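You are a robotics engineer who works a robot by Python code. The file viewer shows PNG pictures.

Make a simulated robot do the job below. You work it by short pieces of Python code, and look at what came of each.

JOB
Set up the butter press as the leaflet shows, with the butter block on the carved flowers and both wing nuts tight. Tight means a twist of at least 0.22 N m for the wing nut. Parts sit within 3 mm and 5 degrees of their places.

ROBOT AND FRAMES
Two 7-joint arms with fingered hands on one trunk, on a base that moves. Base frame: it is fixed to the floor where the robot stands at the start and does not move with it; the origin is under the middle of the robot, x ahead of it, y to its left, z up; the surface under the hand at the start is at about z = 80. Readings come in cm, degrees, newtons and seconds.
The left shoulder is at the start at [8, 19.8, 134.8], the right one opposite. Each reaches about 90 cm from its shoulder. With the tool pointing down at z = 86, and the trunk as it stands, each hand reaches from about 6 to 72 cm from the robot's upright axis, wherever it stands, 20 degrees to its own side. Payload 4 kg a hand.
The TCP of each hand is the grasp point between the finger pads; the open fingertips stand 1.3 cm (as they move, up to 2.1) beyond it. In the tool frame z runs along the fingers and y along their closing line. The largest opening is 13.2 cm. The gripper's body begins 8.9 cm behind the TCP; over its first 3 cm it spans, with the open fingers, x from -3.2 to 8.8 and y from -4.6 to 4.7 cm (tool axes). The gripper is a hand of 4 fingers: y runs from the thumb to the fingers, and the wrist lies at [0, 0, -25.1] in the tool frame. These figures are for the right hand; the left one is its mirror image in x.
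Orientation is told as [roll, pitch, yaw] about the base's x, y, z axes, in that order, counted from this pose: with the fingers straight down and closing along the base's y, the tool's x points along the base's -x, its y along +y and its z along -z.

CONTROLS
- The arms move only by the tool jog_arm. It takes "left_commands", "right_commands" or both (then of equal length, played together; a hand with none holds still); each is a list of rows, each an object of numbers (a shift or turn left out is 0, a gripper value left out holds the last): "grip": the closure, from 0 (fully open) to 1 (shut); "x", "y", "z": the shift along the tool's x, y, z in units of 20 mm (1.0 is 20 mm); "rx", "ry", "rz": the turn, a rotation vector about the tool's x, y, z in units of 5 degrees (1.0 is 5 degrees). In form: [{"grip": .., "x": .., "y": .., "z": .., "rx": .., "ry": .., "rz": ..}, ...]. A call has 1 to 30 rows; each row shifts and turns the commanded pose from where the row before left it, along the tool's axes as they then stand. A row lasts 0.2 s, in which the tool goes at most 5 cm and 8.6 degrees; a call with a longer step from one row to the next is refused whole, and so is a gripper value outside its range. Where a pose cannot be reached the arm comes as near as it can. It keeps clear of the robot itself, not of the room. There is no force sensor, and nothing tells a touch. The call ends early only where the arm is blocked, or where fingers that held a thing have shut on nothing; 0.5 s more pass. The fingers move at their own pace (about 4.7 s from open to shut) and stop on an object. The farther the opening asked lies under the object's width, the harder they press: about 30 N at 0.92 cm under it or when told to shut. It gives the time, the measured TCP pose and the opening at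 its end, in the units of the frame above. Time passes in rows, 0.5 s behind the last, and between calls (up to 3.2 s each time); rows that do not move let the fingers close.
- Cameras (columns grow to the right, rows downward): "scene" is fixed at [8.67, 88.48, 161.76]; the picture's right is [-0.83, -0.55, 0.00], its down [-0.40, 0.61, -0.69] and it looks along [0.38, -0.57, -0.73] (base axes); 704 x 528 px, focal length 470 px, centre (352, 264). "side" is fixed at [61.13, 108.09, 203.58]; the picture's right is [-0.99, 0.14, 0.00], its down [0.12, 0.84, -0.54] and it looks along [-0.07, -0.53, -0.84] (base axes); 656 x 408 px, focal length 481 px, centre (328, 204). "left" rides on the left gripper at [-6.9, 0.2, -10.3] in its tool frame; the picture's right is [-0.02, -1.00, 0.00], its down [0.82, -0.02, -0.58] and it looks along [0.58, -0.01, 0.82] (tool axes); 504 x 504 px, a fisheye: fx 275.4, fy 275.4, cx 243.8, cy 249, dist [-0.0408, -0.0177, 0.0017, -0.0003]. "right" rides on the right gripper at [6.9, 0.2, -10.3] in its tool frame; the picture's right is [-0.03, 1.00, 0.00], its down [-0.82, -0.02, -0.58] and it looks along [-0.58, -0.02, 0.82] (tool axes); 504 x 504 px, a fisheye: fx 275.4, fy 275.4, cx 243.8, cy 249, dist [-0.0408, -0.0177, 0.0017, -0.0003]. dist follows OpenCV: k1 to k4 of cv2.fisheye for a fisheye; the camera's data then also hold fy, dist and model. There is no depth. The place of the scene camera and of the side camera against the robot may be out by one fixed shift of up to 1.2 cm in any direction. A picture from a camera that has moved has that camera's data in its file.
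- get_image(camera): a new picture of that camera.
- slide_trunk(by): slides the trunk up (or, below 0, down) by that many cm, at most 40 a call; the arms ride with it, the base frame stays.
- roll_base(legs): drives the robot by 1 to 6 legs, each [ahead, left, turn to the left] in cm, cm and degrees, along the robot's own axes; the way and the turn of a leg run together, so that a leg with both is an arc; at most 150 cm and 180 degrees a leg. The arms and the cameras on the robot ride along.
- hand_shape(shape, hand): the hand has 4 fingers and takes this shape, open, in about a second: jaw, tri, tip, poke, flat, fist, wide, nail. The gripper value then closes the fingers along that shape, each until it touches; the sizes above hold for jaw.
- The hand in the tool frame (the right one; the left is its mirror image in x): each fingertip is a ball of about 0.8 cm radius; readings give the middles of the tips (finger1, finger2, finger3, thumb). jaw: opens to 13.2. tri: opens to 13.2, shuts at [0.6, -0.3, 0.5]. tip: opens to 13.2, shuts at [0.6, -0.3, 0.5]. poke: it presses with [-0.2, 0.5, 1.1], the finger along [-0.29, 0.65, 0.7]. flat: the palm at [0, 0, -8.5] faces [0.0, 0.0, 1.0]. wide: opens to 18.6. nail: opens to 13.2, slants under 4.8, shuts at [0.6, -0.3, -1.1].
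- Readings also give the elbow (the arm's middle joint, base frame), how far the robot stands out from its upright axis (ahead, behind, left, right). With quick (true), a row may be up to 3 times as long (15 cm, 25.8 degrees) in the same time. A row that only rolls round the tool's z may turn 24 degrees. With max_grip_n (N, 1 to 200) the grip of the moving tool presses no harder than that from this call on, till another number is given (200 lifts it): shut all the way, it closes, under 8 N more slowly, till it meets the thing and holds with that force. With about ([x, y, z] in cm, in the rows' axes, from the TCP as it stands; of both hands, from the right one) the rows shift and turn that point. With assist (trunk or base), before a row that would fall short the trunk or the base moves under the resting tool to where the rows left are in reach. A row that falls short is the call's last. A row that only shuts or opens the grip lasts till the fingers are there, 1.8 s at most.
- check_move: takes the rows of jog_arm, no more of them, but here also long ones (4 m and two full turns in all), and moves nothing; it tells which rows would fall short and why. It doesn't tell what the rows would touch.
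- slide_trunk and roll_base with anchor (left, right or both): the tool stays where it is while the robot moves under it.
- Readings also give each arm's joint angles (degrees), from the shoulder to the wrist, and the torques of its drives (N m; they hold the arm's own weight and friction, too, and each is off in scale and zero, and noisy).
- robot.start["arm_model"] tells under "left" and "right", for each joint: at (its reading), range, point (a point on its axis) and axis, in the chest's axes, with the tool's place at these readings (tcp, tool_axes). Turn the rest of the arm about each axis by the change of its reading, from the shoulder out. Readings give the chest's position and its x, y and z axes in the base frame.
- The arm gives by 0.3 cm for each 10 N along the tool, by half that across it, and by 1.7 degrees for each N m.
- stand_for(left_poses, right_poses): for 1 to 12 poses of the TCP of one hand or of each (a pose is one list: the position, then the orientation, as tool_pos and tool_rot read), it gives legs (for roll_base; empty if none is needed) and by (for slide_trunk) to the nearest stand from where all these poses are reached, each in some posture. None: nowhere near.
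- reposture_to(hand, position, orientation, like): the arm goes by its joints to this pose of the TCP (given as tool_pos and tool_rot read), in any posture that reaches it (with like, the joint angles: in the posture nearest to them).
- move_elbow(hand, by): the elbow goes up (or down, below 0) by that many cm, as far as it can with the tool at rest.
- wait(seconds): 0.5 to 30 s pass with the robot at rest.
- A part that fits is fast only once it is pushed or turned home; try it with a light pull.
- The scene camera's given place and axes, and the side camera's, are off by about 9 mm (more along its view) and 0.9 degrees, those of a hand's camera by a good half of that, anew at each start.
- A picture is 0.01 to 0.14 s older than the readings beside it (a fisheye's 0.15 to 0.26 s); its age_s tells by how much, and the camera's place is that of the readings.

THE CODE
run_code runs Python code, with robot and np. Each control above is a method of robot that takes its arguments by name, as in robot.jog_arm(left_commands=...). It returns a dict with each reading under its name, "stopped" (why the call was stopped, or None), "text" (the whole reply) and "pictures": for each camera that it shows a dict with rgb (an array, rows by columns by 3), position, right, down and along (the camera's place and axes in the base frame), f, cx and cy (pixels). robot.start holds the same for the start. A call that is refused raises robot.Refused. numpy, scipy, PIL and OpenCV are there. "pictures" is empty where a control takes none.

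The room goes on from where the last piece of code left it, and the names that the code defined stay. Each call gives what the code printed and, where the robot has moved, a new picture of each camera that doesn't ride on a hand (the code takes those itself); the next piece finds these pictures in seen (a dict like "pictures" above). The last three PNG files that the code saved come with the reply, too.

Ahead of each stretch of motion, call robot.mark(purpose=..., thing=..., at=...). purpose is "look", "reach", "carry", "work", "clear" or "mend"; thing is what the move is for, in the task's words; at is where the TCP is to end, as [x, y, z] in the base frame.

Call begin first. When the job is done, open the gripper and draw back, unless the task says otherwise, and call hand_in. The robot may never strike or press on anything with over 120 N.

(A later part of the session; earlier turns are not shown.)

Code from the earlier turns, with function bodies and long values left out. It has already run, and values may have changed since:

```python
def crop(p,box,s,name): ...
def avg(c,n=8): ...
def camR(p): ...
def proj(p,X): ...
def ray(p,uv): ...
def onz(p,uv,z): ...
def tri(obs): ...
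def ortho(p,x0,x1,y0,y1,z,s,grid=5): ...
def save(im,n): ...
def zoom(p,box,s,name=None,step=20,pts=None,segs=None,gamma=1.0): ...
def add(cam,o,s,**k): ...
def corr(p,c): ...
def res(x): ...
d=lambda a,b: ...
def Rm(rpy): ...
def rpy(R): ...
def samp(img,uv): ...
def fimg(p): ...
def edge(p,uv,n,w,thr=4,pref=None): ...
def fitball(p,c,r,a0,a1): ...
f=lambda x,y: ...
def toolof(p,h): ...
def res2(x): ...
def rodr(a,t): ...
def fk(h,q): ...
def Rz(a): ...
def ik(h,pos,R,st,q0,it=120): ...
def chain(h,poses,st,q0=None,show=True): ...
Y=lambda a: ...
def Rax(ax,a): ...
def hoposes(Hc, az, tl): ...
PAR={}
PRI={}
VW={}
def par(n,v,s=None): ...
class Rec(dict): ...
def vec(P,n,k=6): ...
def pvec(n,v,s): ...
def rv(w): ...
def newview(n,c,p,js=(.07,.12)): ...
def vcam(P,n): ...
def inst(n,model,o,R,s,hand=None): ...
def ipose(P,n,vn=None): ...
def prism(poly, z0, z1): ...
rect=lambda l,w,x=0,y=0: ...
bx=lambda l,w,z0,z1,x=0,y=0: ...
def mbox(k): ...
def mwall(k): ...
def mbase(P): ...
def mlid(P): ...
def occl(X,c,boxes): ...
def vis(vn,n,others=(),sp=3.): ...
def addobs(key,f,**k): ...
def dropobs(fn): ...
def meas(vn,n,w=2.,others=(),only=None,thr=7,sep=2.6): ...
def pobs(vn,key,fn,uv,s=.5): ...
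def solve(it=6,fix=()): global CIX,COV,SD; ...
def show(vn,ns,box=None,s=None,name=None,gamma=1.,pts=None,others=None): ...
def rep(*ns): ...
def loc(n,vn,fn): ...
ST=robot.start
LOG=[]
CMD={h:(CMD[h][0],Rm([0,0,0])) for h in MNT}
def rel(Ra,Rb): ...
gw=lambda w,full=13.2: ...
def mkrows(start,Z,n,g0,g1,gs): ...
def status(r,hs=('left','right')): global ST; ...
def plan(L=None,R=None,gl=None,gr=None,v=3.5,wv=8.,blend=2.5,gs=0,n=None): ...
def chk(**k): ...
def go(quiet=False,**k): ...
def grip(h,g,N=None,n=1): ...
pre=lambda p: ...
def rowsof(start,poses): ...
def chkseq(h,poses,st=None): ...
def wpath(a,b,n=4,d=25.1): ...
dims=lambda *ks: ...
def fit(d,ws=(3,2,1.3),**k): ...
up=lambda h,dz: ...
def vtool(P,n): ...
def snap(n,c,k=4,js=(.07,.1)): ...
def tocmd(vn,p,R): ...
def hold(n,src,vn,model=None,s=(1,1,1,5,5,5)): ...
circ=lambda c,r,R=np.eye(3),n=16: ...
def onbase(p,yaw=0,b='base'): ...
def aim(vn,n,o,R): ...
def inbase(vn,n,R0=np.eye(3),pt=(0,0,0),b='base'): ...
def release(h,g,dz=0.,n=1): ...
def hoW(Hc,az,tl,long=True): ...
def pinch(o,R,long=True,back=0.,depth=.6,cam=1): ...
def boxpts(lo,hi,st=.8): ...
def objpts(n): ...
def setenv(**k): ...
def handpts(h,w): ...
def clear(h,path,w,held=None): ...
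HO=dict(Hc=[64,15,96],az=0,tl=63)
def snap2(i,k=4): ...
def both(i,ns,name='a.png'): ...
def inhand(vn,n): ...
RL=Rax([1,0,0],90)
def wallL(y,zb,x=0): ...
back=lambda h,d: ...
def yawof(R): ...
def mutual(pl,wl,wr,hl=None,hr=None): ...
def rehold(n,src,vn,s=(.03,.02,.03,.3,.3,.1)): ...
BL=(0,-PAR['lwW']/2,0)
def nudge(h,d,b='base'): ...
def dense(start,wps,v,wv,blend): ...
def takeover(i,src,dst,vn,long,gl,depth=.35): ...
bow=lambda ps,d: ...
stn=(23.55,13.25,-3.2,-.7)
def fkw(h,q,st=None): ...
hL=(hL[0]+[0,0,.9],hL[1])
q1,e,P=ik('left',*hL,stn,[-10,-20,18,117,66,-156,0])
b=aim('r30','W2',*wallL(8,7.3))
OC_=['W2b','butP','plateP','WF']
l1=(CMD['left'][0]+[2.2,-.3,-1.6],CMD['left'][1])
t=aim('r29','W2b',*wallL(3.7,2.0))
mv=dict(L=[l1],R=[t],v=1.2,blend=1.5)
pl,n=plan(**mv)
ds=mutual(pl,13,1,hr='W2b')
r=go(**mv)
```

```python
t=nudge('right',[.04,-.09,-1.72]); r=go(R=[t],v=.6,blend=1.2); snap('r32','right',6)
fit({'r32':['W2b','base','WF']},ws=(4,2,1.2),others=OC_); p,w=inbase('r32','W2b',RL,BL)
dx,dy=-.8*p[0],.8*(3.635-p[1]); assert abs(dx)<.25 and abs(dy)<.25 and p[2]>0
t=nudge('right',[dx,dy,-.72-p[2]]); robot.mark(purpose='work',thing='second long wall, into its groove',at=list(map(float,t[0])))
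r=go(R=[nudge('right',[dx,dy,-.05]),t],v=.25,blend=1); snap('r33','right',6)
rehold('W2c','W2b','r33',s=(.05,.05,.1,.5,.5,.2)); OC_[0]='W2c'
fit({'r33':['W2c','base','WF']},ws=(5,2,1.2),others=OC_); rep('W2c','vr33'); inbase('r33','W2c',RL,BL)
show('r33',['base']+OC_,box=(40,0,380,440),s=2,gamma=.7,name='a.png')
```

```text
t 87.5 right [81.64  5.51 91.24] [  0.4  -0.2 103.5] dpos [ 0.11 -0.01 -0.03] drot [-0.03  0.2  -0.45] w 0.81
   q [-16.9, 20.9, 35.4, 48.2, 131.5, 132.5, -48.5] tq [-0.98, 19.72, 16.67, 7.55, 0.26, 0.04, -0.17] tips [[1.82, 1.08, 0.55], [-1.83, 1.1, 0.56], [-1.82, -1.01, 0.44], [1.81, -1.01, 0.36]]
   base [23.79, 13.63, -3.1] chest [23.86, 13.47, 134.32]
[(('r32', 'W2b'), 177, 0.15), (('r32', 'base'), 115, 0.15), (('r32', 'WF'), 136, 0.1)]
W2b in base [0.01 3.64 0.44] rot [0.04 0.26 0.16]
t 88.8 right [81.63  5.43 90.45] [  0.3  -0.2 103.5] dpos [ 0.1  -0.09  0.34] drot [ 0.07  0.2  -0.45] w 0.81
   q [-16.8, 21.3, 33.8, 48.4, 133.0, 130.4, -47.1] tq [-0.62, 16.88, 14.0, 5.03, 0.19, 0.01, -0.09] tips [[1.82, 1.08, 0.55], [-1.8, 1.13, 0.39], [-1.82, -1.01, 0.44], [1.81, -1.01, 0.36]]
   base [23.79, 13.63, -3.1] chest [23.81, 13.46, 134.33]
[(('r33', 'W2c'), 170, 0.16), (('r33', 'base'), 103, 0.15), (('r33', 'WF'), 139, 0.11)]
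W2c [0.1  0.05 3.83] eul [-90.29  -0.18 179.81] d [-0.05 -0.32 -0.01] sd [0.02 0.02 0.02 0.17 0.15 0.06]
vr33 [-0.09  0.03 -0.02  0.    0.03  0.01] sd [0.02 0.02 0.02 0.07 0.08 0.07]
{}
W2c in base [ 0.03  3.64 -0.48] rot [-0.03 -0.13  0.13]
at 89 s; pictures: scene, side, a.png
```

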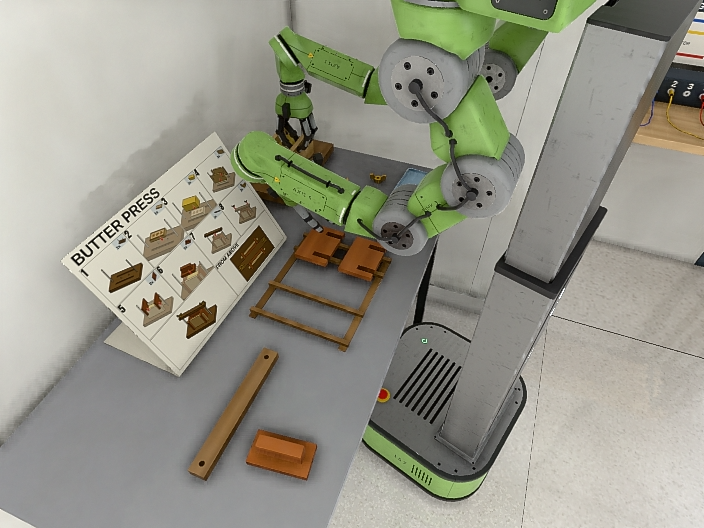

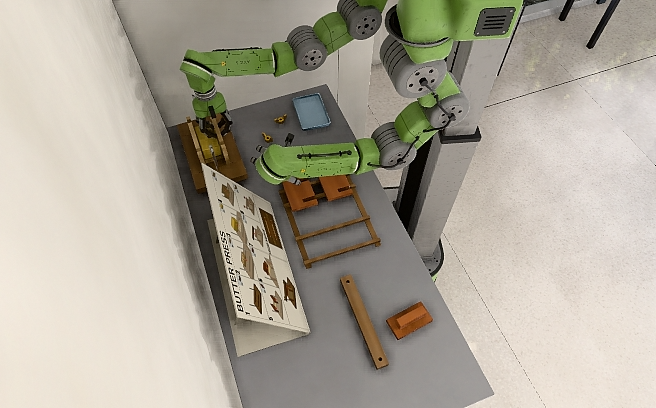

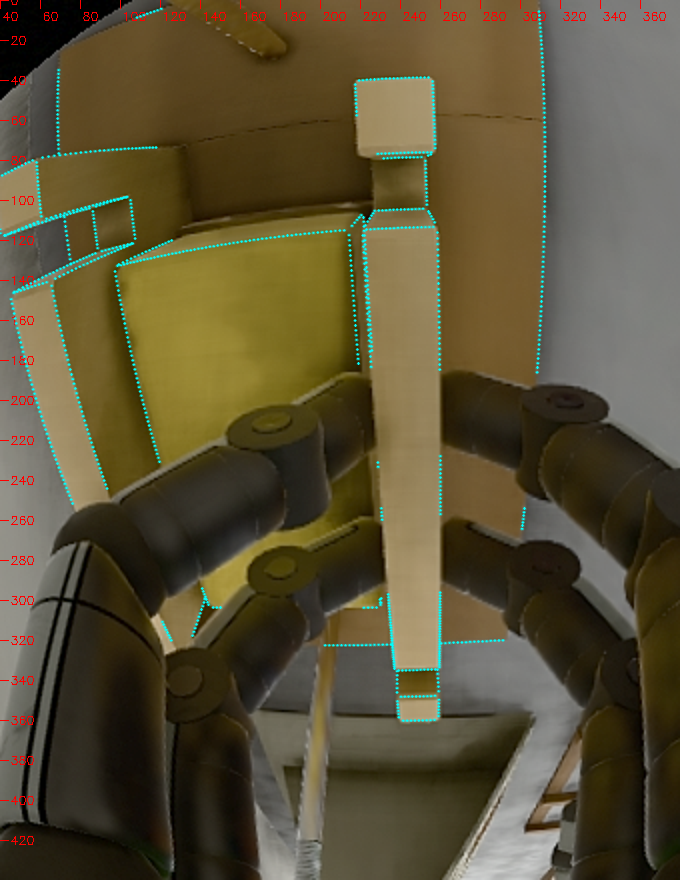

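```python
robot.mark(purpose='clear',thing='second long wall',at=list(map(float,up('right',4)[0])))
r=release('right',gw(2.2),.28)
robot.mark(purpose='reach',thing='first short wall',at=list(map(float,hL[0]-[0,0,4.7])))
r=robot.reposture_to(hand='left',position=list(map(float,hL[0])),orientation=list(map(float,rpy(hL[1]))),like=list(map(float,q1))); CMD['left']=hL; status(r)
assert not r['stopped']
snap2(34); inst('WN',mwall('lw'),*ipose(PAR,'W2c','r33'),[.2,.2,.2,1,1,1]); OC_[0]='WN'
fit({'r34':['WN','WF','base']},ws=(5,2,1.2),others=OC_); inbase('r34','WN',RL,BL)
fit({'l34':['SF']},ws=(5,2,1.2)); rep('vl34','SF'); show('l34',['SF','SN'],box=(0,0,504,430),s=1.6,name='b.png')
```

```text
t 90.4 right [81.58  5.42 90.47] [  0.3   0.  103.5] dpos [ 0.05 -0.1   0.08] drot [ 0.07  0.4  -0.45] w 2.18
   q [-16.8, 21.2, 34.0, 48.3, 132.7, 130.6, -47.3] tq [-1.32, 19.81, 15.68, 6.98, 0.26, 0.1, -0.18] tips [[1.8, 1.92, 0.56], [-1.76, 1.98, 0.49], [-1.74, -1.88, 0.62], [1.86, -1.86, 0.51]]
   base [23.79, 13.64, -3.1] chest [23.84, 13.46, 134.32]
t 91.9 left [58.49 26.55 87.4 ] [   0.3    0.  -169.1] dpos [-0.16 -0.08  0.02] drot [-0.24 -0.04  0.03] w 13.03
   q [-9.8, -38.0, 49.4, 99.5, 56.9, -143.8, -9.3] tq [-0.72, 3.47, 8.32, 5.94, 0.08, -0.03, 0.06] tips [[-1.84, 7.31, 0.61], [1.84, 7.16, 0.59], [1.79, -7.29, 0.64], [-1.85, -7.28, 0.54]]
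t 91.9 right [81.58  5.42 90.47] [  0.3   0.  103.5] dpos [ 0.05 -0.1   0.08] drot [ 0.07  0.4  -0.45] w 2.2
   q [-16.8, 20.6, 36.1, 46.6, 132.9, 130.4, -47.1] tq [-1.55, 19.32, 15.81, 6.75, 0.25, 0.09, -0.17] tips [[1.8, 1.92, 0.56], [-1.76, 1.98, 0.49], [-1.86, -1.93, 0.52], [1.86, -1.86, 0.51]]
   base [23.79, 13.63, -3.1] chest [23.97, 13.3, 134.03]
[(('r34', 'WN'), 229, 0.25), (('r34', 'WF'), 138, 0.11), (('r34', 'base'), 122, 0.16)]
WN in base [ 0.04  3.61 -0.48] rot [-0.08 -0.3   0.19]
[(('l34', 'SF'), 246, 0.41)]
vl34 [ 0.01 -0.21 -0.05 -0.07 -0.01  0.1 ] sd [0.03 0.03 0.04 0.1  0.1  0.09]
SF [58.71 26.55 82.03] eul [  0.01  -0.   100.95] d [-0.    0.01 -0.15] sd [0.03 0.03 0.04 0.03 0.03 0.11]
{}
at 92 s; pictures: scene, side, b.png
```

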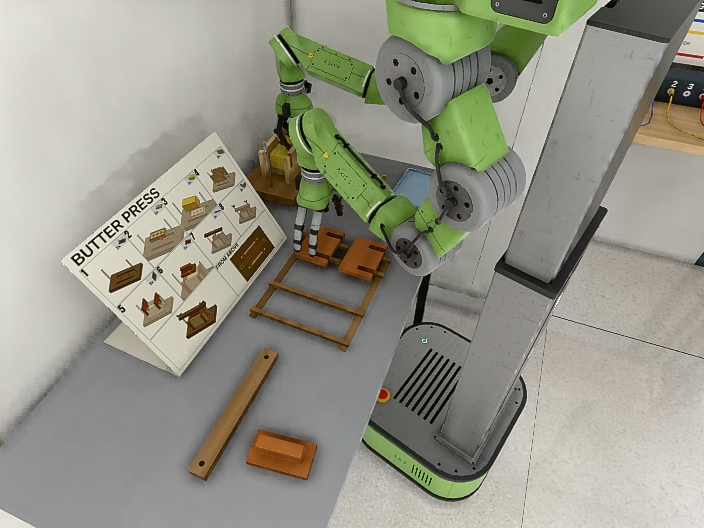

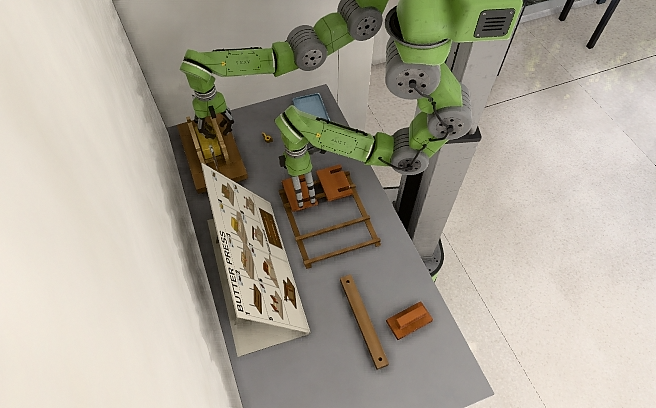

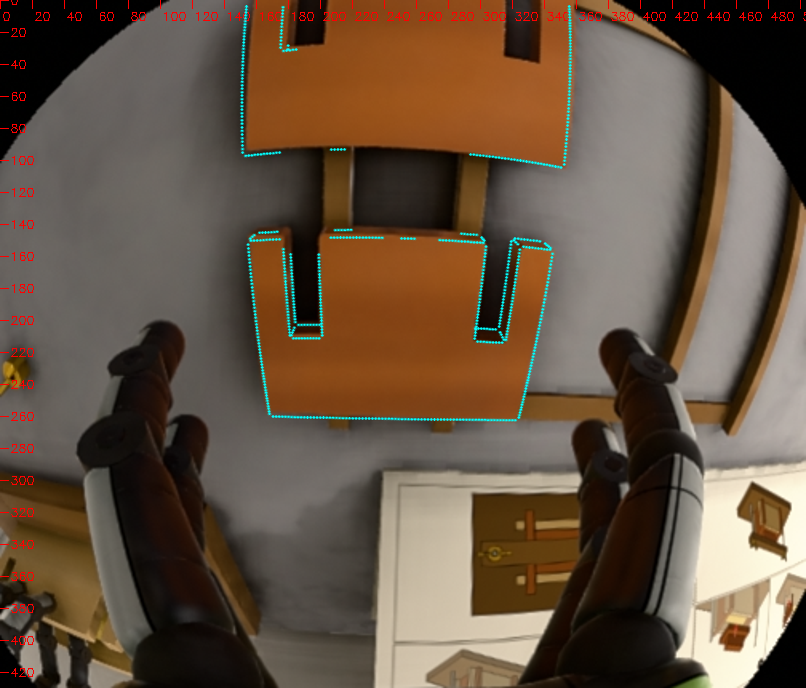

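```python
for i in range(3): PRI[f'vl34.{i}']=(0,.3)
VW['l34']['mask'][:280,140:350]=0
fit({'l34':['SF','SN']},ws=(5,4,3,2,1.2)); rep('vl34','SF','odo'); dims('swL','swW','swS','swD','slotW','wT'); show('l34',['SF','SN'],box=(120,0,380,280),s=4,name='b.png')
stn=(23.55,13.2,-3.2,-1.)
o,R=ipose(PAR,'SF'); gL=tocmd('l34',[o[0],o[1],82.55],Y(yawof(R)+90))
inst('SFH',mwall('sw'),[0,0,.5],Y(yawof(R)+90).T@R,[1]*6,hand='left')
for Hc,az,tl in [([64,15,96],0,63),([66,12,95],0,63),([66,11,94],8,63)]:
    W=hoW(Hc,az,tl,False); tL=aim('l34','SFH',*W); l0=(gL[0]+[0,0,4],gL[1]); print(Hc)
    chain('left',[('',*p) for p in [gL,l0]+wpath(l0,tL,6)],stn,ST['left_joint angles'])
```

```text
[(('l34', 'SF'), 334, 0.22), (('l34', 'SN'), 189, 0.16)]
vl34 [ 0.12 -0.21 -0.03 -0.14  0.03  0.7 ] sd [0.03 0.03 0.04 0.09 0.08 0.06]
SF [58.72 26.53 82.05] eul [  0.     0.   100.82] d [-0.    0.   -0.28] sd [0.03 0.03 0.04 0.03 0.03 0.09]
odo [ 0.06 -0.07 -0.01  0.04 -0.    0.21] sd [0.04 0.04 0.04 0.05 0.05 0.06]
{}
{'swL': 11.19, 'swW': 7.98, 'swS': 3.63, 'swD': 4.05, 'slotW': 1.29, 'wT': 1.2}
[64, 15, 96]
l          [  -9  -32   37  100   48 -132  -19] err 0.0 j3 [ 24.  34. 120.] j4 [ 29.  33. 103.] wr [ 59.  27. 108.]
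l          [  -9  -36   45  101   56 -143  -12] err 0.0 j3 [ 23.  35. 120.] j4 [ 30.  33. 104.] wr [ 59.  27. 112.]
l          [  -5  -32   41  102   64 -140  -31] err 0.0 j3 [ 24.  34. 120.] j4 [ 30.  33. 104.] wr [ 60.  29. 111.]
l          [  -1  -29   37  102   74 -137  -50] err 0.0 j3 [ 25.  33. 119.] j4 [ 31.  33. 103.] wr [ 61.  31. 110.]
l          [   3  -26   34  101   84 -136  -68] err 0.0 j3 [ 25.  33. 119.] j4 [ 32.  33. 103.] wr [ 61.  33. 110.]
l          [   7  -23   32  100   95 -136  -86] err 0.0 j3 [ 26.  32. 119.] j4 [ 32.  33. 103.] wr [ 62.  34. 109.]
l          [  10  -20   30   98  106 -136 -102] err 0.0 j3 [ 27.  32. 118.] j4 [ 33.  33. 102.] wr [ 63.  36. 108.]
l          [  13  -17   27   97  118 -137 -117] err 0.0 j3 [ 28.  32. 118.] j4 [ 35.  33. 102.] wr [ 64.  38. 108.]
[66, 12, 95]
l          [  -9  -32   37  100   48 -132  -19] err 0.0 j3 [ 24.  34. 120.] j4 [ 29.  33. 103.] wr [ 59.  27. 108.]
l          [  -9  -36   45  101   56 -143  -12] err 0.0 j3 [ 23.  35. 120.] j4 [ 30.  33. 104.] wr [ 59.  27. 112.]
l          [  -6  -31   41  101   64 -139  -31] err 0.0 j3 [ 24.  34. 120.] j4 [ 30.  33. 104.] wr [ 60.  28. 111.]
l          [  -3  -27   36  100   73 -136  -50] err 0.0 j3 [ 25.  33. 119.] j4 [ 31.  33. 103.] wr [ 61.  30. 110.]
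l          [   0  -23   33  100   81 -133  -69] err 0.0 j3 [ 26.  33. 119.] j4 [ 33.  33. 103.] wr [ 62.  31. 109.]
l          [   3  -20   29   98   91 -131  -87] err 0.0 j3 [ 27.  33. 118.] j4 [ 34.  33. 102.] wr [ 64.  32. 108.]
l          [   5  -16   26   97  100 -129 -105] err 0.0 j3 [ 28.  32. 118.] j4 [ 35.  33. 102.] wr [ 65.  34. 108.]
l          [   8  -12   23   95  110 -127 -123] err 0.0 j3 [ 29.  32. 118.] j4 [ 36.  33. 102.] wr [ 66.  35. 107.]
[66, 11, 94]
l          [  -9  -32   37  100   48 -132  -19] err 0.0 j3 [ 24.  34. 120.] j4 [ 29.  33. 103.] wr [ 59.  27. 108.]
l          [  -9  -36   45  101   56 -143  -12] err 0.0 j3 [ 23.  35. 120.] j4 [ 30.  33. 104.] wr [ 59.  27. 112.]
l          [  -6  -31   39  103   61 -136  -31] err 0.0 j3 [ 24.  34. 120.] j4 [ 30.  33. 104.] wr [ 59.  28. 111.]
l          [  -4  -28   34  103   68 -130  -51] err 0.0 j3 [ 25.  33. 119.] j4 [ 30.  33. 103.] wr [ 60.  29. 110.]
l          [  -1  -25   30  104   75 -124  -71] err 0.0 j3 [ 26.  33. 119.] j4 [ 31.  33. 102.] wr [ 61.  30. 109.]
l          [   1  -22   26  103   82 -120  -90] err 0.0 j3 [ 27.  33. 118.] j4 [ 31.  33. 102.] wr [ 62.  32. 108.]
l          [   4  -19   23  102   91 -116 -109] err 0.0 j3 [ 27.  32. 118.] j4 [ 32.  33. 102.] wr [ 62.  33. 107.]
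l          [   6  -16   20  101  100 -114 -127] err 0.0 j3 [ 28.  32. 118.] j4 [ 33.  33. 101.] wr [ 63.  34. 106.]
at 92 s; pictures: b.png
```

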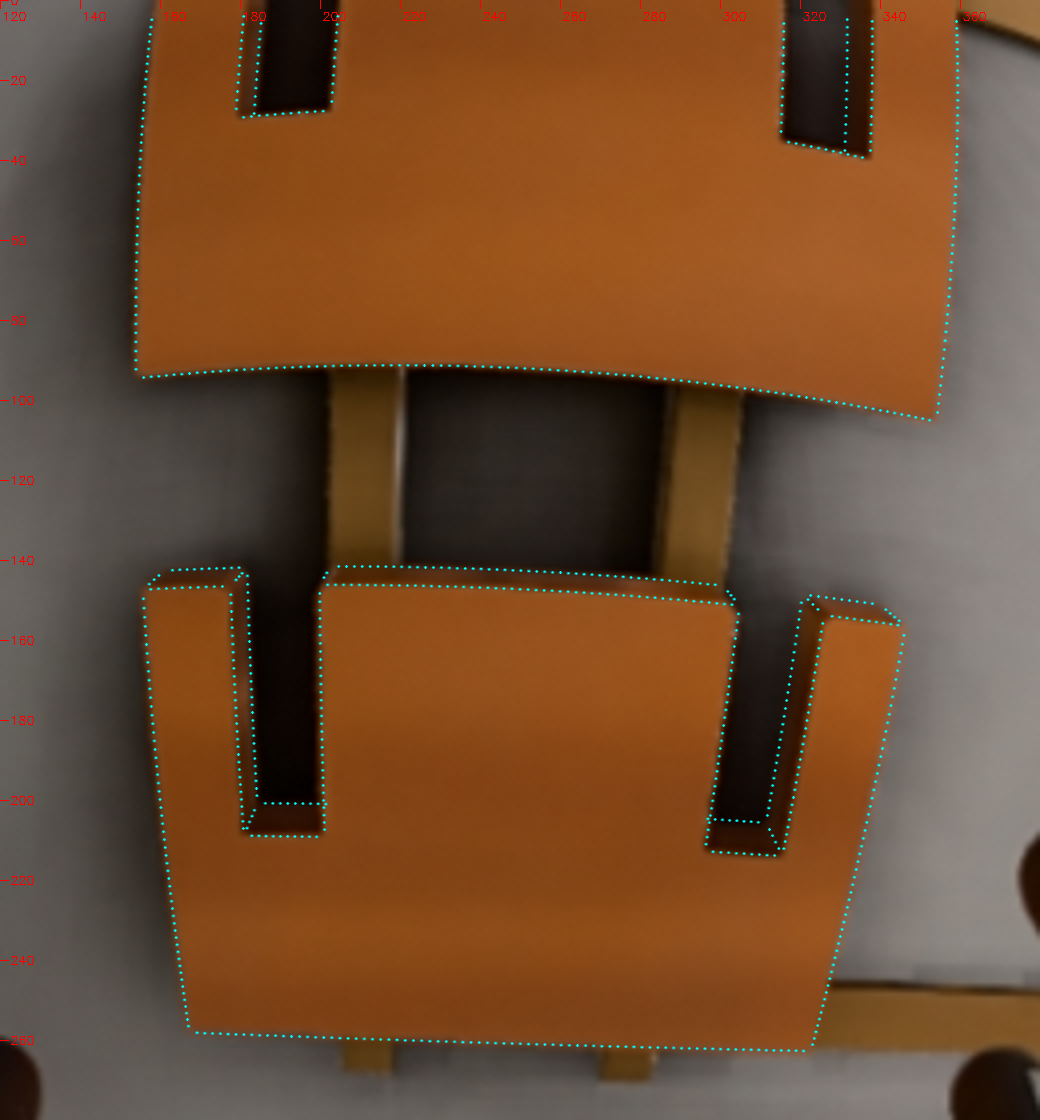

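```python
dropobs(lambda k:k[0]=='l34')
for i in range(3): PRI[f'vl34.{i}']=(0,.07)
for n_ in('SF','SN'): inst(n_+'2',mwall('sw'),*ipose(PAR,n_),[5,5,.03,.03,.03,10])
fit({'l34':['SF2','SN2']},ws=(3,2,1.2)); rep('vl34','SF','SF2','SN','SN2','odo')
o,R=ipose(PAR,'SF2'); gL=tocmd('l34',[o[0],o[1],82.55],Y(yawof(R)+90))
r=go(L=[gL],gl=gw(12.4,18.6),v=1.6); snap('l35','left'); VW['l35']['mask'][:330,115:375]=0; fit({'l35':['SF2']},ws=(5,2,1.2)); inhand('l35','SF2'); rep('vl35')
assert np.abs(vec(PAR,'vl35')[:3]).max()<.25
r=grip('left',1,15); assert 10.5<r['left_gripper_width']<11.6
snap('l36','left'); VW['l36']['mask'][:330,125:365]=0; hold('SFH','SF2','l36',s=(.4,.4,.15,.5,.5,3)); fit({'l36':['SFH']},ws=(5,2,1.2)); rep('SFH'); show('l36',['SFH'],box=(0,50,504,400),s=1.8,name='a.png')
setenv(press=['base','butP','WF','WN'],rack=['SN2'])
W=hoW(**HO,long=False); tL=aim('l36','SFH',*W); a=up('right',4); b=(onbase([0,7,13])[0],CMD['right'][1]); l0=up('left',4)
mv=dict(L=[(*l0,2)]+wpath(l0,tL,6),R=[(*a,3),b]+wpath(b,tocmd('r32',*pinch(*W,long=False,back=5.5))),gr=gw(3.4),gs=.25,wv=7.5)
pl,n=plan(**mv); clear('left',pl['left'][1],11.2,'SFH'); clear('right',pl['right'][1],2.2); r=chk(**mv); ds=mutual(pl,11.2,3.6,hl='SFH')
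```

```text
[(('l34', 'SF2'), 333, 0.17), (('l34', 'SN2'), 188, 0.12)]
vl34 [ 0.   -0.   -0.02 -0.1   0.03  0.  ] sd [0.07 0.07 0.04 0.09 0.09 0.1 ]
SF [58.71 26.55 82.03] eul [  0.01   0.   101.07] d [-0.    0.01 -0.03] sd [0.03 0.03 0.03 0.03 0.03 0.11]
SF2 [58.61 26.75 82.06] eul [ 0.   -0.   99.58] d [ 0.01 -0.   -1.24] sd [0.08 0.08 0.02 0.03 0.03 0.16]
SN [47.71 24.41 82.04] eul [  0.    -0.   101.04] d [ 0.    0.   -0.06] sd [0.03 0.03 0.03 0.03 0.03 0.09]
SN2 [47.58 24.86 82.04] eul [ 0.   -0.02 99.86] d [ 0.    0.   -1.19] sd [0.08 0.09 0.02 0.03 0.03 0.19]
odo [ 0.04 -0.06 -0.01  0.04 -0.02  0.07] sd [0.04 0.04 0.03 0.05 0.05 0.06]
{}
t 93.4 left [58.78 26.83 82.64] [   0.    -0.2 -170.4] dpos [ 0.09 -0.07  0.1 ] drot [-0.15 -0.27 -0.04] w 12.36
   q [-9.4, -33.4, 39.1, 98.7, 48.1, -131.7, -19.6] tq [-0.58, 3.11, 7.94, 6.82, -0.07, 0.09, 0.01] tips [[-1.81, 7.11, 0.54], [1.86, 7.03, 0.56], [1.74, -6.96, 0.69], [-1.77, -6.98, 0.45]]
   base [23.79, 13.63, -3.1] chest [23.99, 13.3, 134.03]
[(('l35', 'SF2'), 127, 0.36)]
SF2 in tool [-0.13 -0.17  0.6 ] axes [[-0.001, -1.0, 0.002], [-1.0, 0.001, 0.002], [-0.002, -0.002, -1.0]]
vl35 [ 0.   -0.06 -0.    0.03  0.   -0.06] sd [0.05 0.05 0.04 0.1  0.09 0.09]
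{}
t 94.6 left [58.74 26.84 82.65] [  -0.1   -0.2 -170.4] dpos [ 0.05 -0.06  0.11] drot [-0.05 -0.27 -0.04] w 10.72
   q [-9.4, -33.5, 39.1, 98.8, 48.1, -131.7, -19.6] tq [-0.15, 3.83, 8.02, 6.12, 0.05, -0.06, 0.05] tips [[-1.84, 5.96, 0.51], [1.84, 5.98, 0.54], [1.83, -6.14, 0.58], [-1.84, -6.16, 0.49]]
   base [23.79, 13.64, -3.1] chest [23.99, 13.29, 134.03]
[(('l36', 'SFH'), 403, 0.15)]
SFH [ 0.04 -0.09  0.59] eul [179.76  -0.14 -89.99] d [ 0.03  0.13 -0.01] sd [0.02 0.02 0.03 0.18 0.18 0.1 ]
{}
left 21 rows, clearance {'leaflet': (4.3, 9), 'rods': (10.8, 21), 'press': (7.0, 14), 'rack': (3.3, 1)}
right 21 rows, clearance {'leaflet': (18.5, 12), 'rods': (5.6, 1), 'press': (0.3, 1), 'rack': (23.5, 20)}
21 rows: every row is in reach
left fingertips at the last pose, as now bent (base frame): [[57.9, 16.1, 94.3], [57.8, 14.4, 97.5], [70.0, 14.4, 97.5], [70.1, 16.0, 94.3]]
right fingertips at the last pose, as now bent (base frame): [[65.8, 9.5, 102.5], [62.2, 9.6, 102.5], [62.2, 12.9, 104.2], [65.8, 12.9, 104.2]]
mutual [21.7, 21.6, 21.4, 21.2, 20.7, 19.7, 18.3, 16.8, 15.5, 14.3, 13.1, 12.1, 11.1, 10.1, 9.0, 7.8, 6.8, 6.0, 5.3, 5.0, 4.9]
at 95 s; pictures: scene, side, a.png
```

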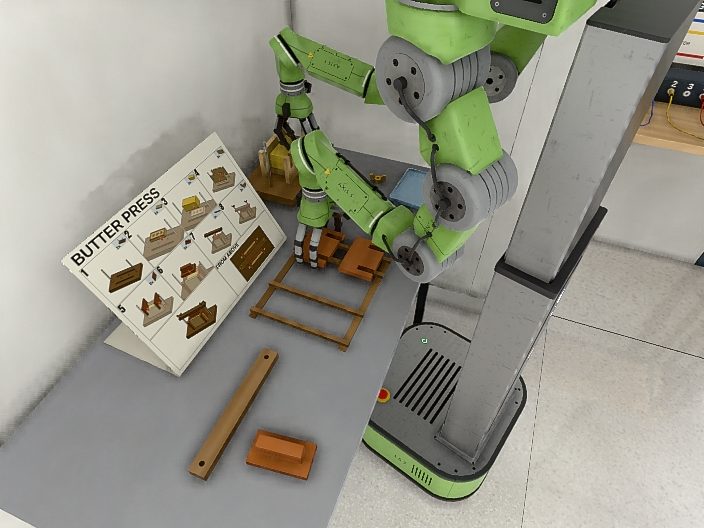

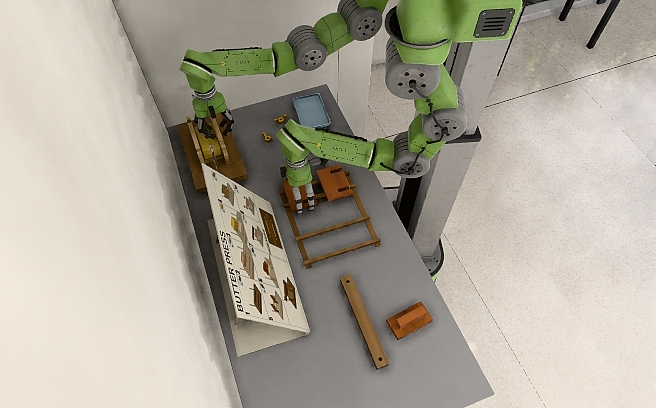

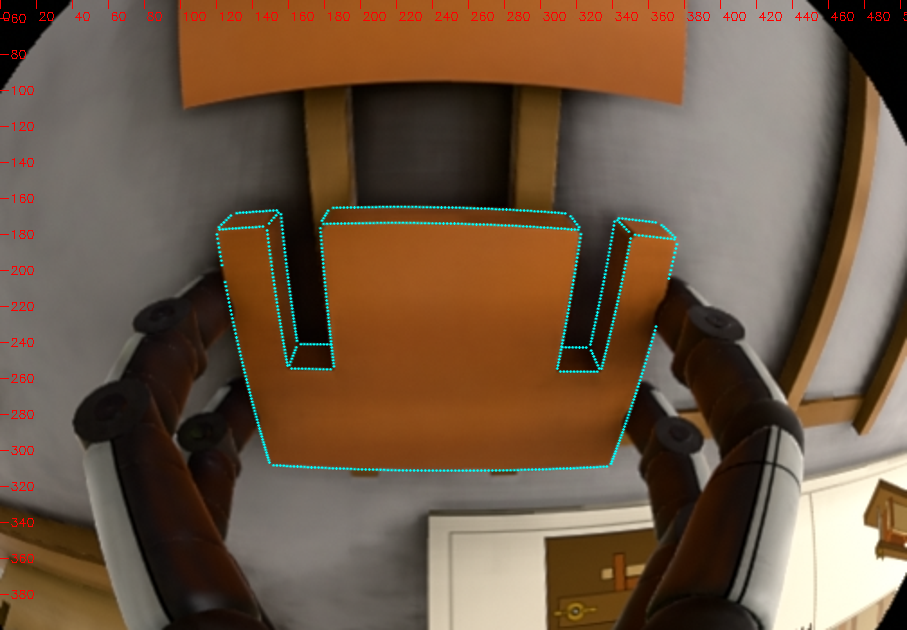

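```python
_pinch=pinch
def pinch(o,R,long=True,back=0.,depth=.6): return _pinch(o,R,long,back,depth,1 if long else -1)
mv['R']=[(*a,3),(b[0],Rz(-12)@b[1])]+wpath((b[0],Rz(-12)@b[1]),tocmd('r32',*pinch(*W,long=False,back=5.5)))
pl,n=plan(**mv); clear('left',pl['left'][1],11.2,'SFH'); clear('right',pl['right'][1],2.2); r=chk(**mv); ds=mutual(pl,11.2,3.6,hl='SFH')
assert 'every row' in r['text'] and min(ds)>3
robot.mark(purpose='reach',thing='first short wall, passed from the left hand to the right',at=list(map(float,pinch(*W,long=False)[0])))
r=go(**mv); snap2(37); VW['l37']['mask'][:330,125:365]=0
rehold('SFH2','SFH','l37',s=(.1,.1,.1,.5,.5,.5)); fit({'r37':['SFH2'],'l37':['SFH2']},ws=(4,2,1.2)); rep('SFH2','vr37','vl37'); inhand('r37','SFH2'); both(37,['SFH2'])
```

```text
left 21 rows, clearance {'leaflet': (4.3, 9), 'rods': (10.8, 21), 'press': (7.0, 14), 'rack': (3.3, 1)}
right 21 rows, clearance {'leaflet': (19.0, 14), 'rods': (5.7, 1), 'press': (0.3, 2), 'rack': (23.4, 17)}
21 rows: every row is in reach
left fingertips at the last pose, as now bent (base frame): [[57.9, 16.1, 94.3], [57.8, 14.4, 97.5], [70.0, 14.4, 97.5], [70.1, 16.0, 94.3]]
right fingertips at the last pose, as now bent (base frame): [[62.2, 12.9, 104.3], [65.8, 12.9, 104.2], [65.7, 9.5, 102.5], [62.1, 9.6, 102.5]]
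mutual [21.7, 21.6, 21.5, 21.2, 20.4, 19.2, 17.9, 16.5, 15.3, 14.3, 13.1, 11.7, 10.5, 9.3, 8.1, 7.1, 6.3, 5.6, 5.2, 5.0, 4.9]
t 99.3 left [63.85 15.85 96.09] [-0.2 62.9 90. ] dpos [-0.01  0.15 -0.01] drot [ 0.12  0.15 -0.23] w 10.64
   q [13.4, -18.7, 28.5, 96.8, 116.2, -134.9, -119.1] tq [-0.84, 6.36, 8.64, 6.59, 0.93, 1.01, 0.02] tips [[-1.84, 5.96, 0.51], [1.84, 5.98, 0.54], [1.83, -6.14, 0.58], [-1.84, -6.16, 0.49]]
t 99.3 right [ 63.88  11.05 103.82] [27.2 -0.1 -0.2] dpos [-0.1   0.01 -0.01] drot [-0.01  0.05 -0.36] w 3.39
   q [-14.1, -28.6, 77.9, 77.0, 140.0, 159.7, 46.9] tq [-0.79, 9.36, 15.08, 5.32, 0.83, 0.42, -0.26] tips [[1.79, 2.48, 0.5], [-1.72, 2.51, 0.46], [-1.84, -2.5, 0.44], [1.8, -2.51, 0.47]]
   base [23.79, 13.63, -3.1] chest [23.77, 13.31, 134.13]
[(('r37', 'SFH2'), 103, 0.17), (('l37', 'SFH2'), 411, 0.25)]
SFH2 [ 0.06 -0.1   0.62] eul [179.34  -0.06 -90.13] d [ 0.08  0.42 -0.13] sd [0.02 0.02 0.03 0.15 0.17 0.09]
vr37 [ 0.04  0.02  0.    0.   -0.   -0.  ] sd [0.05 0.05 0.05 0.1  0.1  0.1 ]
vl37 [-0.04 -0.02 -0.    0.   -0.01 -0.01] sd [0.05 0.05 0.05 0.1  0.1  0.1 ]
{}
SFH2 in tool [0.08 0.12 9.01] axes [[-1.0, 0.005, 0.006], [0.006, -0.013, 1.0], [0.005, 1.0, 0.013]]
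at 99 s; pictures: scene, side, a.png
```

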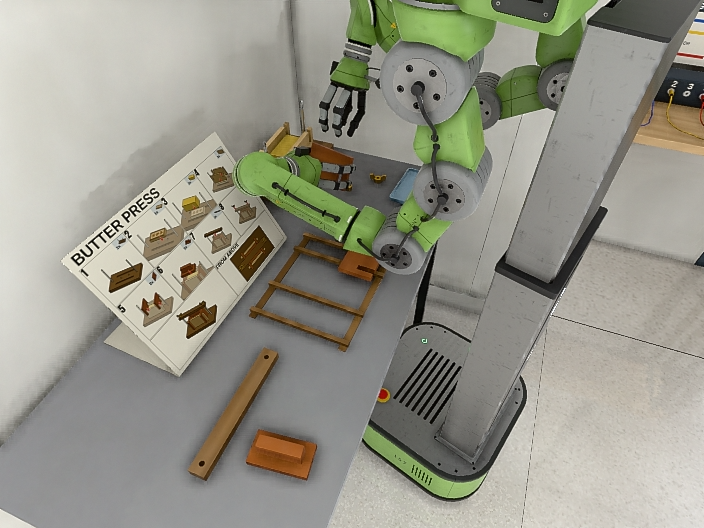

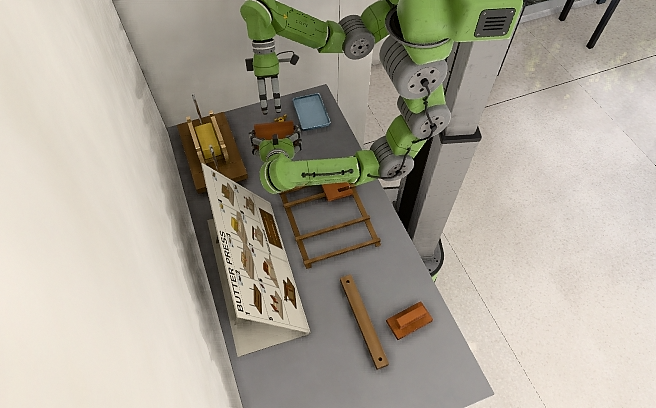

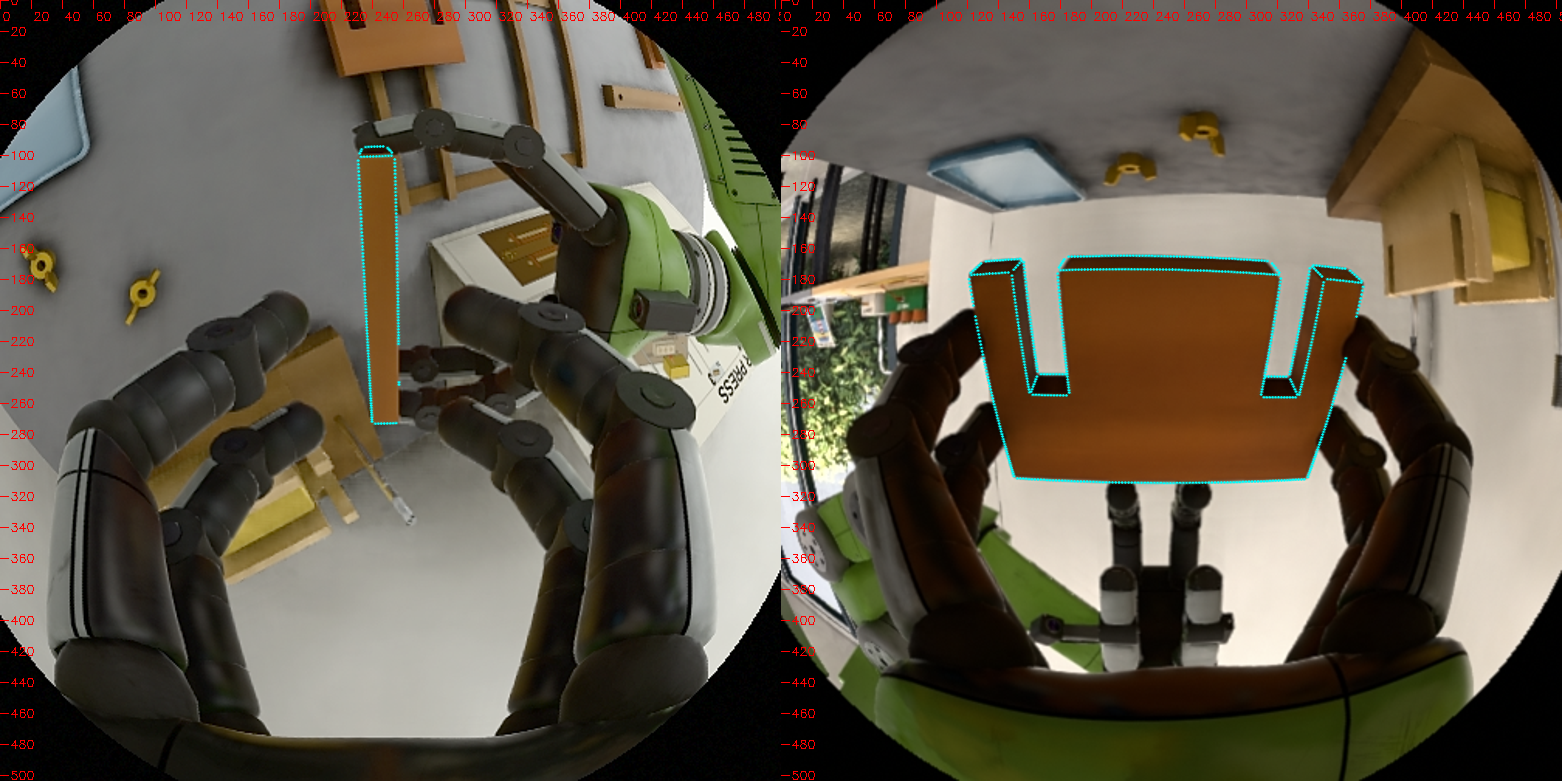

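```python
_snap=snap; LM=True
def snap(n,c,k=4,js=(.07,.1)):
    p=_snap(n,c,k,js)
    if c=='left' and LM: VW[n]['mask'][:300,125:365]=0
    return p
takeover(38,'SFH2','S1','r37',False,gw(13.2,18.6),depth=.5)
RS=np.c_[[0,-1,0],[0,0,-1],[1,0,0]].astype(float); BS=(0,PAR['swW']/2,0)
def wallS(x,zb,y=0):
    o,R=onbase([x,y,zb+PAR['swW']/2]); return o,R@RS
sx=PAR['lwS']
a=(CMD['right'][0]+[.5,-4.5,0],CMD['right'][1]); b=aim('r29','S1',*wallS(-sx,7,9.7)); c=aim('r29','S1',*wallS(-sx,0,9.5)); t=aim('r29','S1',*wallS(-sx,8.5))
b=aim('r29','S1',*wallS(-sx,9.7,7)); c=aim('r29','S1',*wallS(-sx,9.5,0))
o,R=ipose(PAR,'SN2'); hL=tocmd('l35',[o[0],o[1],85.8],Y(yawof(R)+90)); la=back('left',3.5); lm=(np.array([55,25.5,87.5]),Rz(-8)@hL[1])
mv=dict(L=[(*la,2.5)]+bow(wpath(la,lm,5),[0,1,1.5])+[hL],R=[(*a,2)]+wpath(a,b)+[c,(*t,1.5)],v=3,wv=7.5,gl=gw(12.8,18.6),gs=.4)
pl,n=plan(**mv); clear('left',pl['left'][1],13.2); clear('right',pl['right'][1],1,'S1'); r=chk(**mv); ds=mutual(pl,13.2,1,hr='S1')
chain('left',[('',*p) for p in pl['left'][1][1::2]],stn,ST['left_joint angles'])
```

```text
t 101.0 right [63.98 13.77 98.89] [26.4  0.5 -0.3] dpos [ 0.04  0.05 -0.11] drot [0.07 0.21 0.26] w 2.58
   q [-19.0, -22.5, 62.1, 83.5, 147.3, 148.5, 58.7] tq [-1.94, 9.74, 14.2, 6.48, 0.75, 0.29, -0.1] tips [[1.75, 2.04, 0.48], [-1.81, 2.07, 0.51], [-1.89, -2.06, 0.52], [1.81, -2.06, 0.59]]
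   base [23.79, 13.63, -3.1] chest [23.77, 13.31, 134.13]
[(('r38', 'SFH2'), 117, 0.24), (('l38', 'SFH2'), 387, 0.25)]
SFH2 in tool [-0.01 -0.01  3.42] axes [[-1.0, 0.007, 0.001], [0.001, 0.001, 1.0], [0.007, 1.0, -0.001]]
t 102.6 right [63.99 13.8  98.85] [26.5  0.4 -0.1] dpos [ 0.05  0.08 -0.15] drot [-0.03  0.21  0.04] w 0.94
   q [-19.0, -22.5, 62.0, 83.5, 147.4, 148.3, 58.7] tq [-1.6, 9.76, 15.07, 7.19, 0.8, 0.35, -0.24] tips [[1.82, 0.96, 0.48], [-1.81, 1.08, 0.41], [-1.74, -1.11, 0.34], [1.7, -1.04, 0.35]]
   base [23.79, 13.63, -3.1] chest [23.77, 13.32, 134.13]
t 104.0 left [63.73 15.58 96.04] [ 0.  62.9 90.3] dpos [-0.13 -0.12 -0.06] drot [ 0.18  0.15 -0.37] w 13.21
   q [13.4, -18.7, 28.6, 96.9, 116.1, -134.8, -118.9] tq [-0.23, 6.4, 8.04, 6.31, 0.85, 0.8, 0.01] tips [[-1.83, 7.42, 0.54], [1.74, 7.33, 0.5], [1.77, -7.39, 0.5], [-1.89, -7.38, 0.53]]
   base [23.79, 13.63, -3.1] chest [23.77, 13.32, 134.13]
[(('r39', 'S1'), 102, 0.17), (('l39', 'S1'), 403, 0.19)]
S1 [-0.05 -0.04  3.29] eul [ 89.41   0.24 179.97] d [ 0.65 -0.45  0.3 ] sd [0.02 0.02 0.03 0.17 0.1  0.11]
{}
left 23 rows, clearance {'leaflet': (5.9, 12), 'rods': (10.1, 1), 'press': (8.2, 1), 'rack': (2.0, 23)}
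right 23 rows, clearance {'leaflet': (12.6, 1), 'rods': (3.3, 23), 'press': (0.6, 23), 'rack': (11.9, 1)}
23 rows: every row is in reach
left fingertips at the last pose, as now bent (base frame): [[46.9, 17.5, 85.2], [50.5, 18.2, 85.2], [48.0, 32.7, 85.2], [44.3, 32.1, 85.2]]
right fingertips at the last pose, as now bent (base frame): [[84.4, 0.9, 98.1], [87.9, 1.7, 98.2], [88.4, -0.3, 98.2], [84.9, -1.1, 98.2]]
mutual [1.7, 2.0, 3.5, 5.1, 6.4, 7.5, 9.1, 11.4, 13.3, 15.1, 17.0, 19.0, 21.0, 23.0, 24.8, 26.5, 27.9, 28.9, 30.2, 32.0, 33.9, 35.2, 35.6]
l          [  15  -19   30   96  119 -138 -117] err 0.0 j3 [ 28.  31. 118.] j4 [ 34.  33. 102.] wr [ 64.  39. 108.]
l          [  18  -20   33   96  123 -145 -110] err 0.0 j3 [ 27.  31. 118.] j4 [ 34.  33. 103.] wr [ 63.  41. 109.]
l          [  16  -23   35   98  117 -146  -99] err 0.0 j3 [ 26.  31. 119.] j4 [ 33.  33. 103.] wr [ 62.  39. 110.]
l          [  14  -27   38  101  108 -146  -87] err 0.0 j3 [ 25.  31. 119.] j4 [ 32.  32. 103.] wr [ 61.  38. 111.]
l          [  10  -30   39  103   99 -145  -76] err 0.0 j3 [ 24.  32. 119.] j4 [ 31.  32. 104.] wr [ 60.  36. 112.]
l          [   6  -33   40  106   89 -144  -64] err 0.0 j3 [ 24.  32. 120.] j4 [ 29.  32. 104.] wr [ 59.  34. 113.]
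l          [   1  -36   41  108   79 -143  -52] err 0.0 j3 [ 23.  33. 120.] j4 [ 28.  33. 104.] wr [ 58.  32. 113.]
l          [  -5  -38   43  109   69 -142  -39] err 0.0 j3 [ 22.  34. 121.] j4 [ 27.  33. 104.] wr [ 57.  29. 113.]
l          [ -11  -41   44  108   60 -142  -23] err 0.0 j3 [ 22.  35. 121.] j4 [ 27.  34. 105.] wr [ 55.  27. 113.]
l          [ -17  -46   44  112   54 -140  -12] err 0.0 j3 [ 21.  37. 122.] j4 [ 24.  36. 106.] wr [ 52.  25. 112.]
l          [ -23  -52   39  118   48 -132   -6] err 0.0 j3 [ 21.  38. 124.] j4 [ 21.  38. 107.] wr [ 48.  25. 111.]
at 104 s; pictures: scene, side, a.png
```

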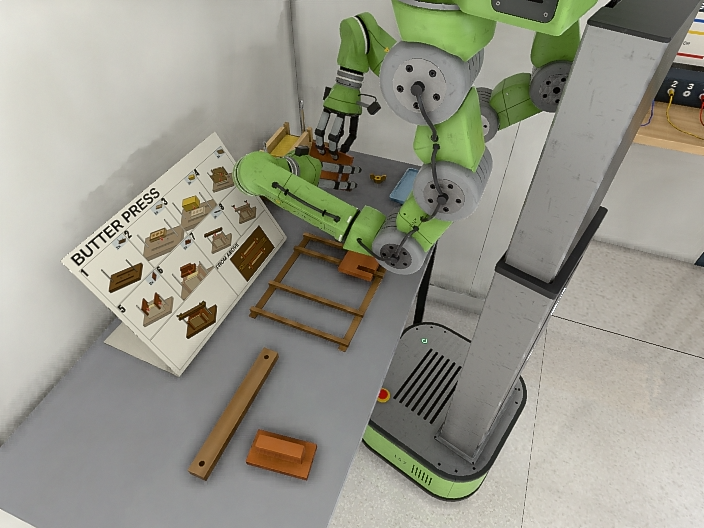

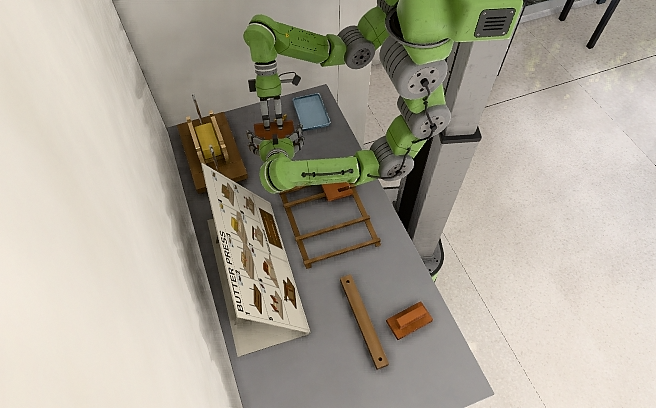

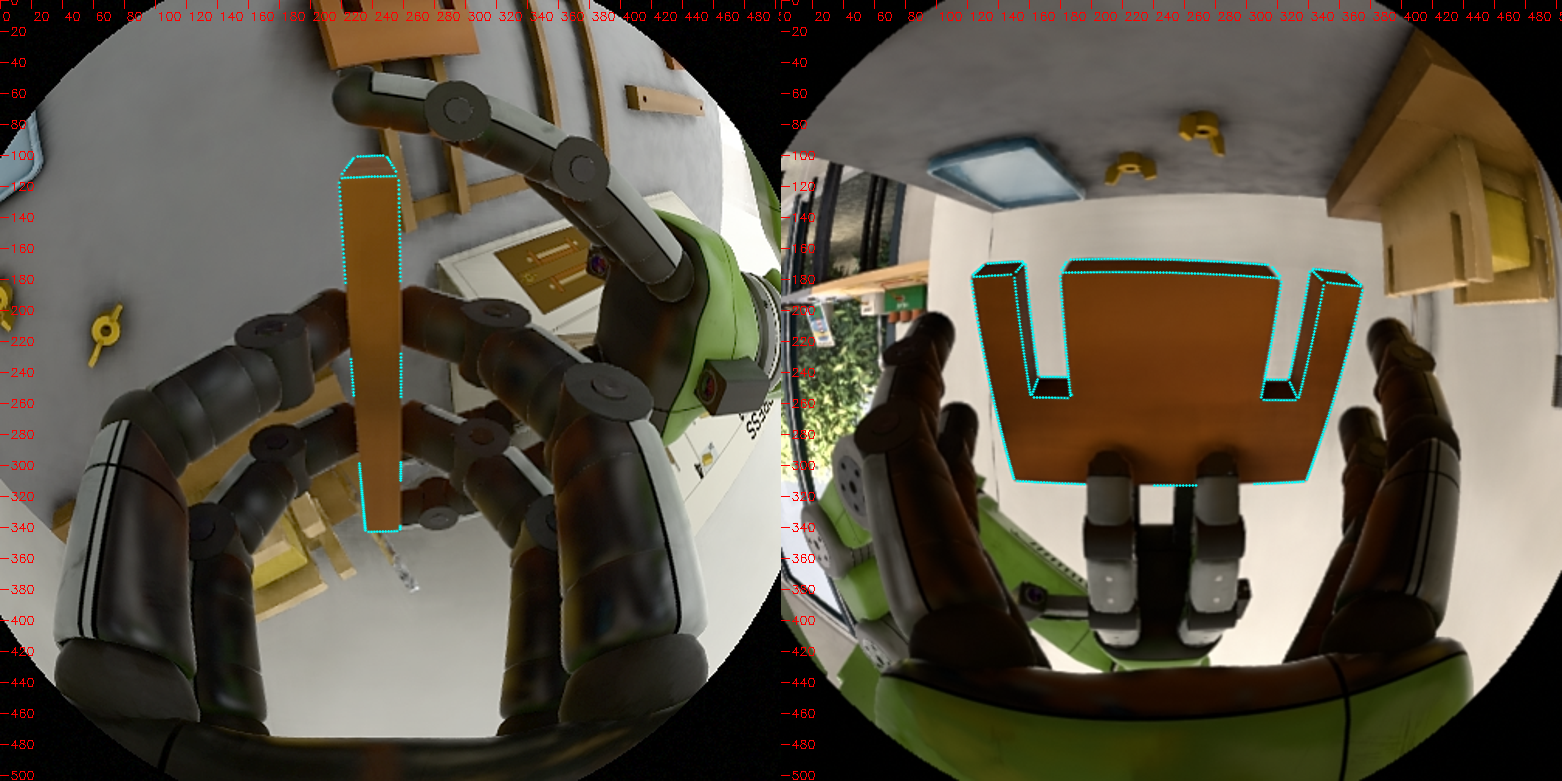

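```python
m1=chkseq('left',[w[:2] for w in mv['L']]+[(hL[0]+[-2,0,5],hL[1])]); print(m1)
m2=chkseq('left',[w[:2] for w in mv['L']]+[(np.array([50,27.5,92]),hL[1])]); print(m2)
assert 'every row' in m1[0]
robot.mark(purpose='carry',thing='first short wall',at=list(map(float,t[0]-[0,0,8.5])))
r=go(**mv); snap2(40,6)
OC_=['S1b','butP','plateP','WF','WN']; rehold('S1b','S1','r40')
fit({'r40':['S1b','base','WF','WN']},ws=(5,2,1.2),others=OC_); rep('S1b','vr40'); inbase('r40','S1b',RS,BS)
TL=(0,PAR['lwW']/2,0)
for n_ in('WF','WN'): inbase('r40',n_,RL,(-sx,4.25,0))
show('r40',['base']+OC_,box=(100,0,440,380),s=2.8,gamma=.7,name='a.png'); show('l40',['SN2'],box=(0,0,504,430),s=1.4,name='b.png')
```

```text
['every row is in reach']
['every row is in reach']
t 108.9 left [47.57 25.05 85.67] [  -0.1    0.1 -170.1] dpos [ 0.09 -0.1  -0.01] drot [ 0.09 -0.09 -0.06] w 12.82
   q [-24.2, -54.1, 40.4, 117.7, 47.6, -131.1, -5.0] tq [0.19, -1.17, 5.78, 6.47, 0.09, 0.06, -0.01] tips [[-1.78, 7.19, 0.47], [1.76, 7.19, 0.51], [1.79, -7.09, 0.53], [-1.81, -7.22, 0.47]]
t 108.9 right [86.38  0.35 98.52] [ 0.6  0.4 13.2] dpos [ 0.01  0.04 -0.13] drot [-0.09  0.22  0.02] w 0.95
   q [-10.3, 31.5, 44.3, 29.9, 130.5, 134.6, 33.9] tq [-1.52, 20.72, 17.23, 7.02, 0.18, 0.23, -0.23] tips [[1.82, 0.96, 0.48], [-1.81, 1.08, 0.41], [-1.74, -1.11, 0.34], [1.7, -1.04, 0.35]]
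   base [23.79, 13.63, -3.1] chest [23.97, 13.37, 133.93]
[(('r40', 'S1b'), 128, 0.18), (('r40', 'base'), 212, 0.25), (('r40', 'WF'), 59, 0.1), (('r40', 'WN'), 180, 0.14)]
S1b [-0.04 -0.04  3.29] eul [ 89.39   0.47 179.93] d [ 0.02 -0.24 -0.04] sd [0.01 0.01 0.02 0.16 0.11 0.07]
vr40 [-0.05 -0.05 -0.03 -0.06  0.01 -0.01] sd [0.03 0.03 0.03 0.08 0.08 0.06]
{}
S1b in base [-6.07  0.08  8.45] rot [-0.16 -0.01 -0.26]
WF in base [-6.14 -3.65  8.02] rot [ 0.02 -0.1   0.04]
WN in base [-6.1   3.59  7.98] rot [ 0.01 -0.3   0.24]
at 109 s; pictures: scene, side, a.png, b.png
```

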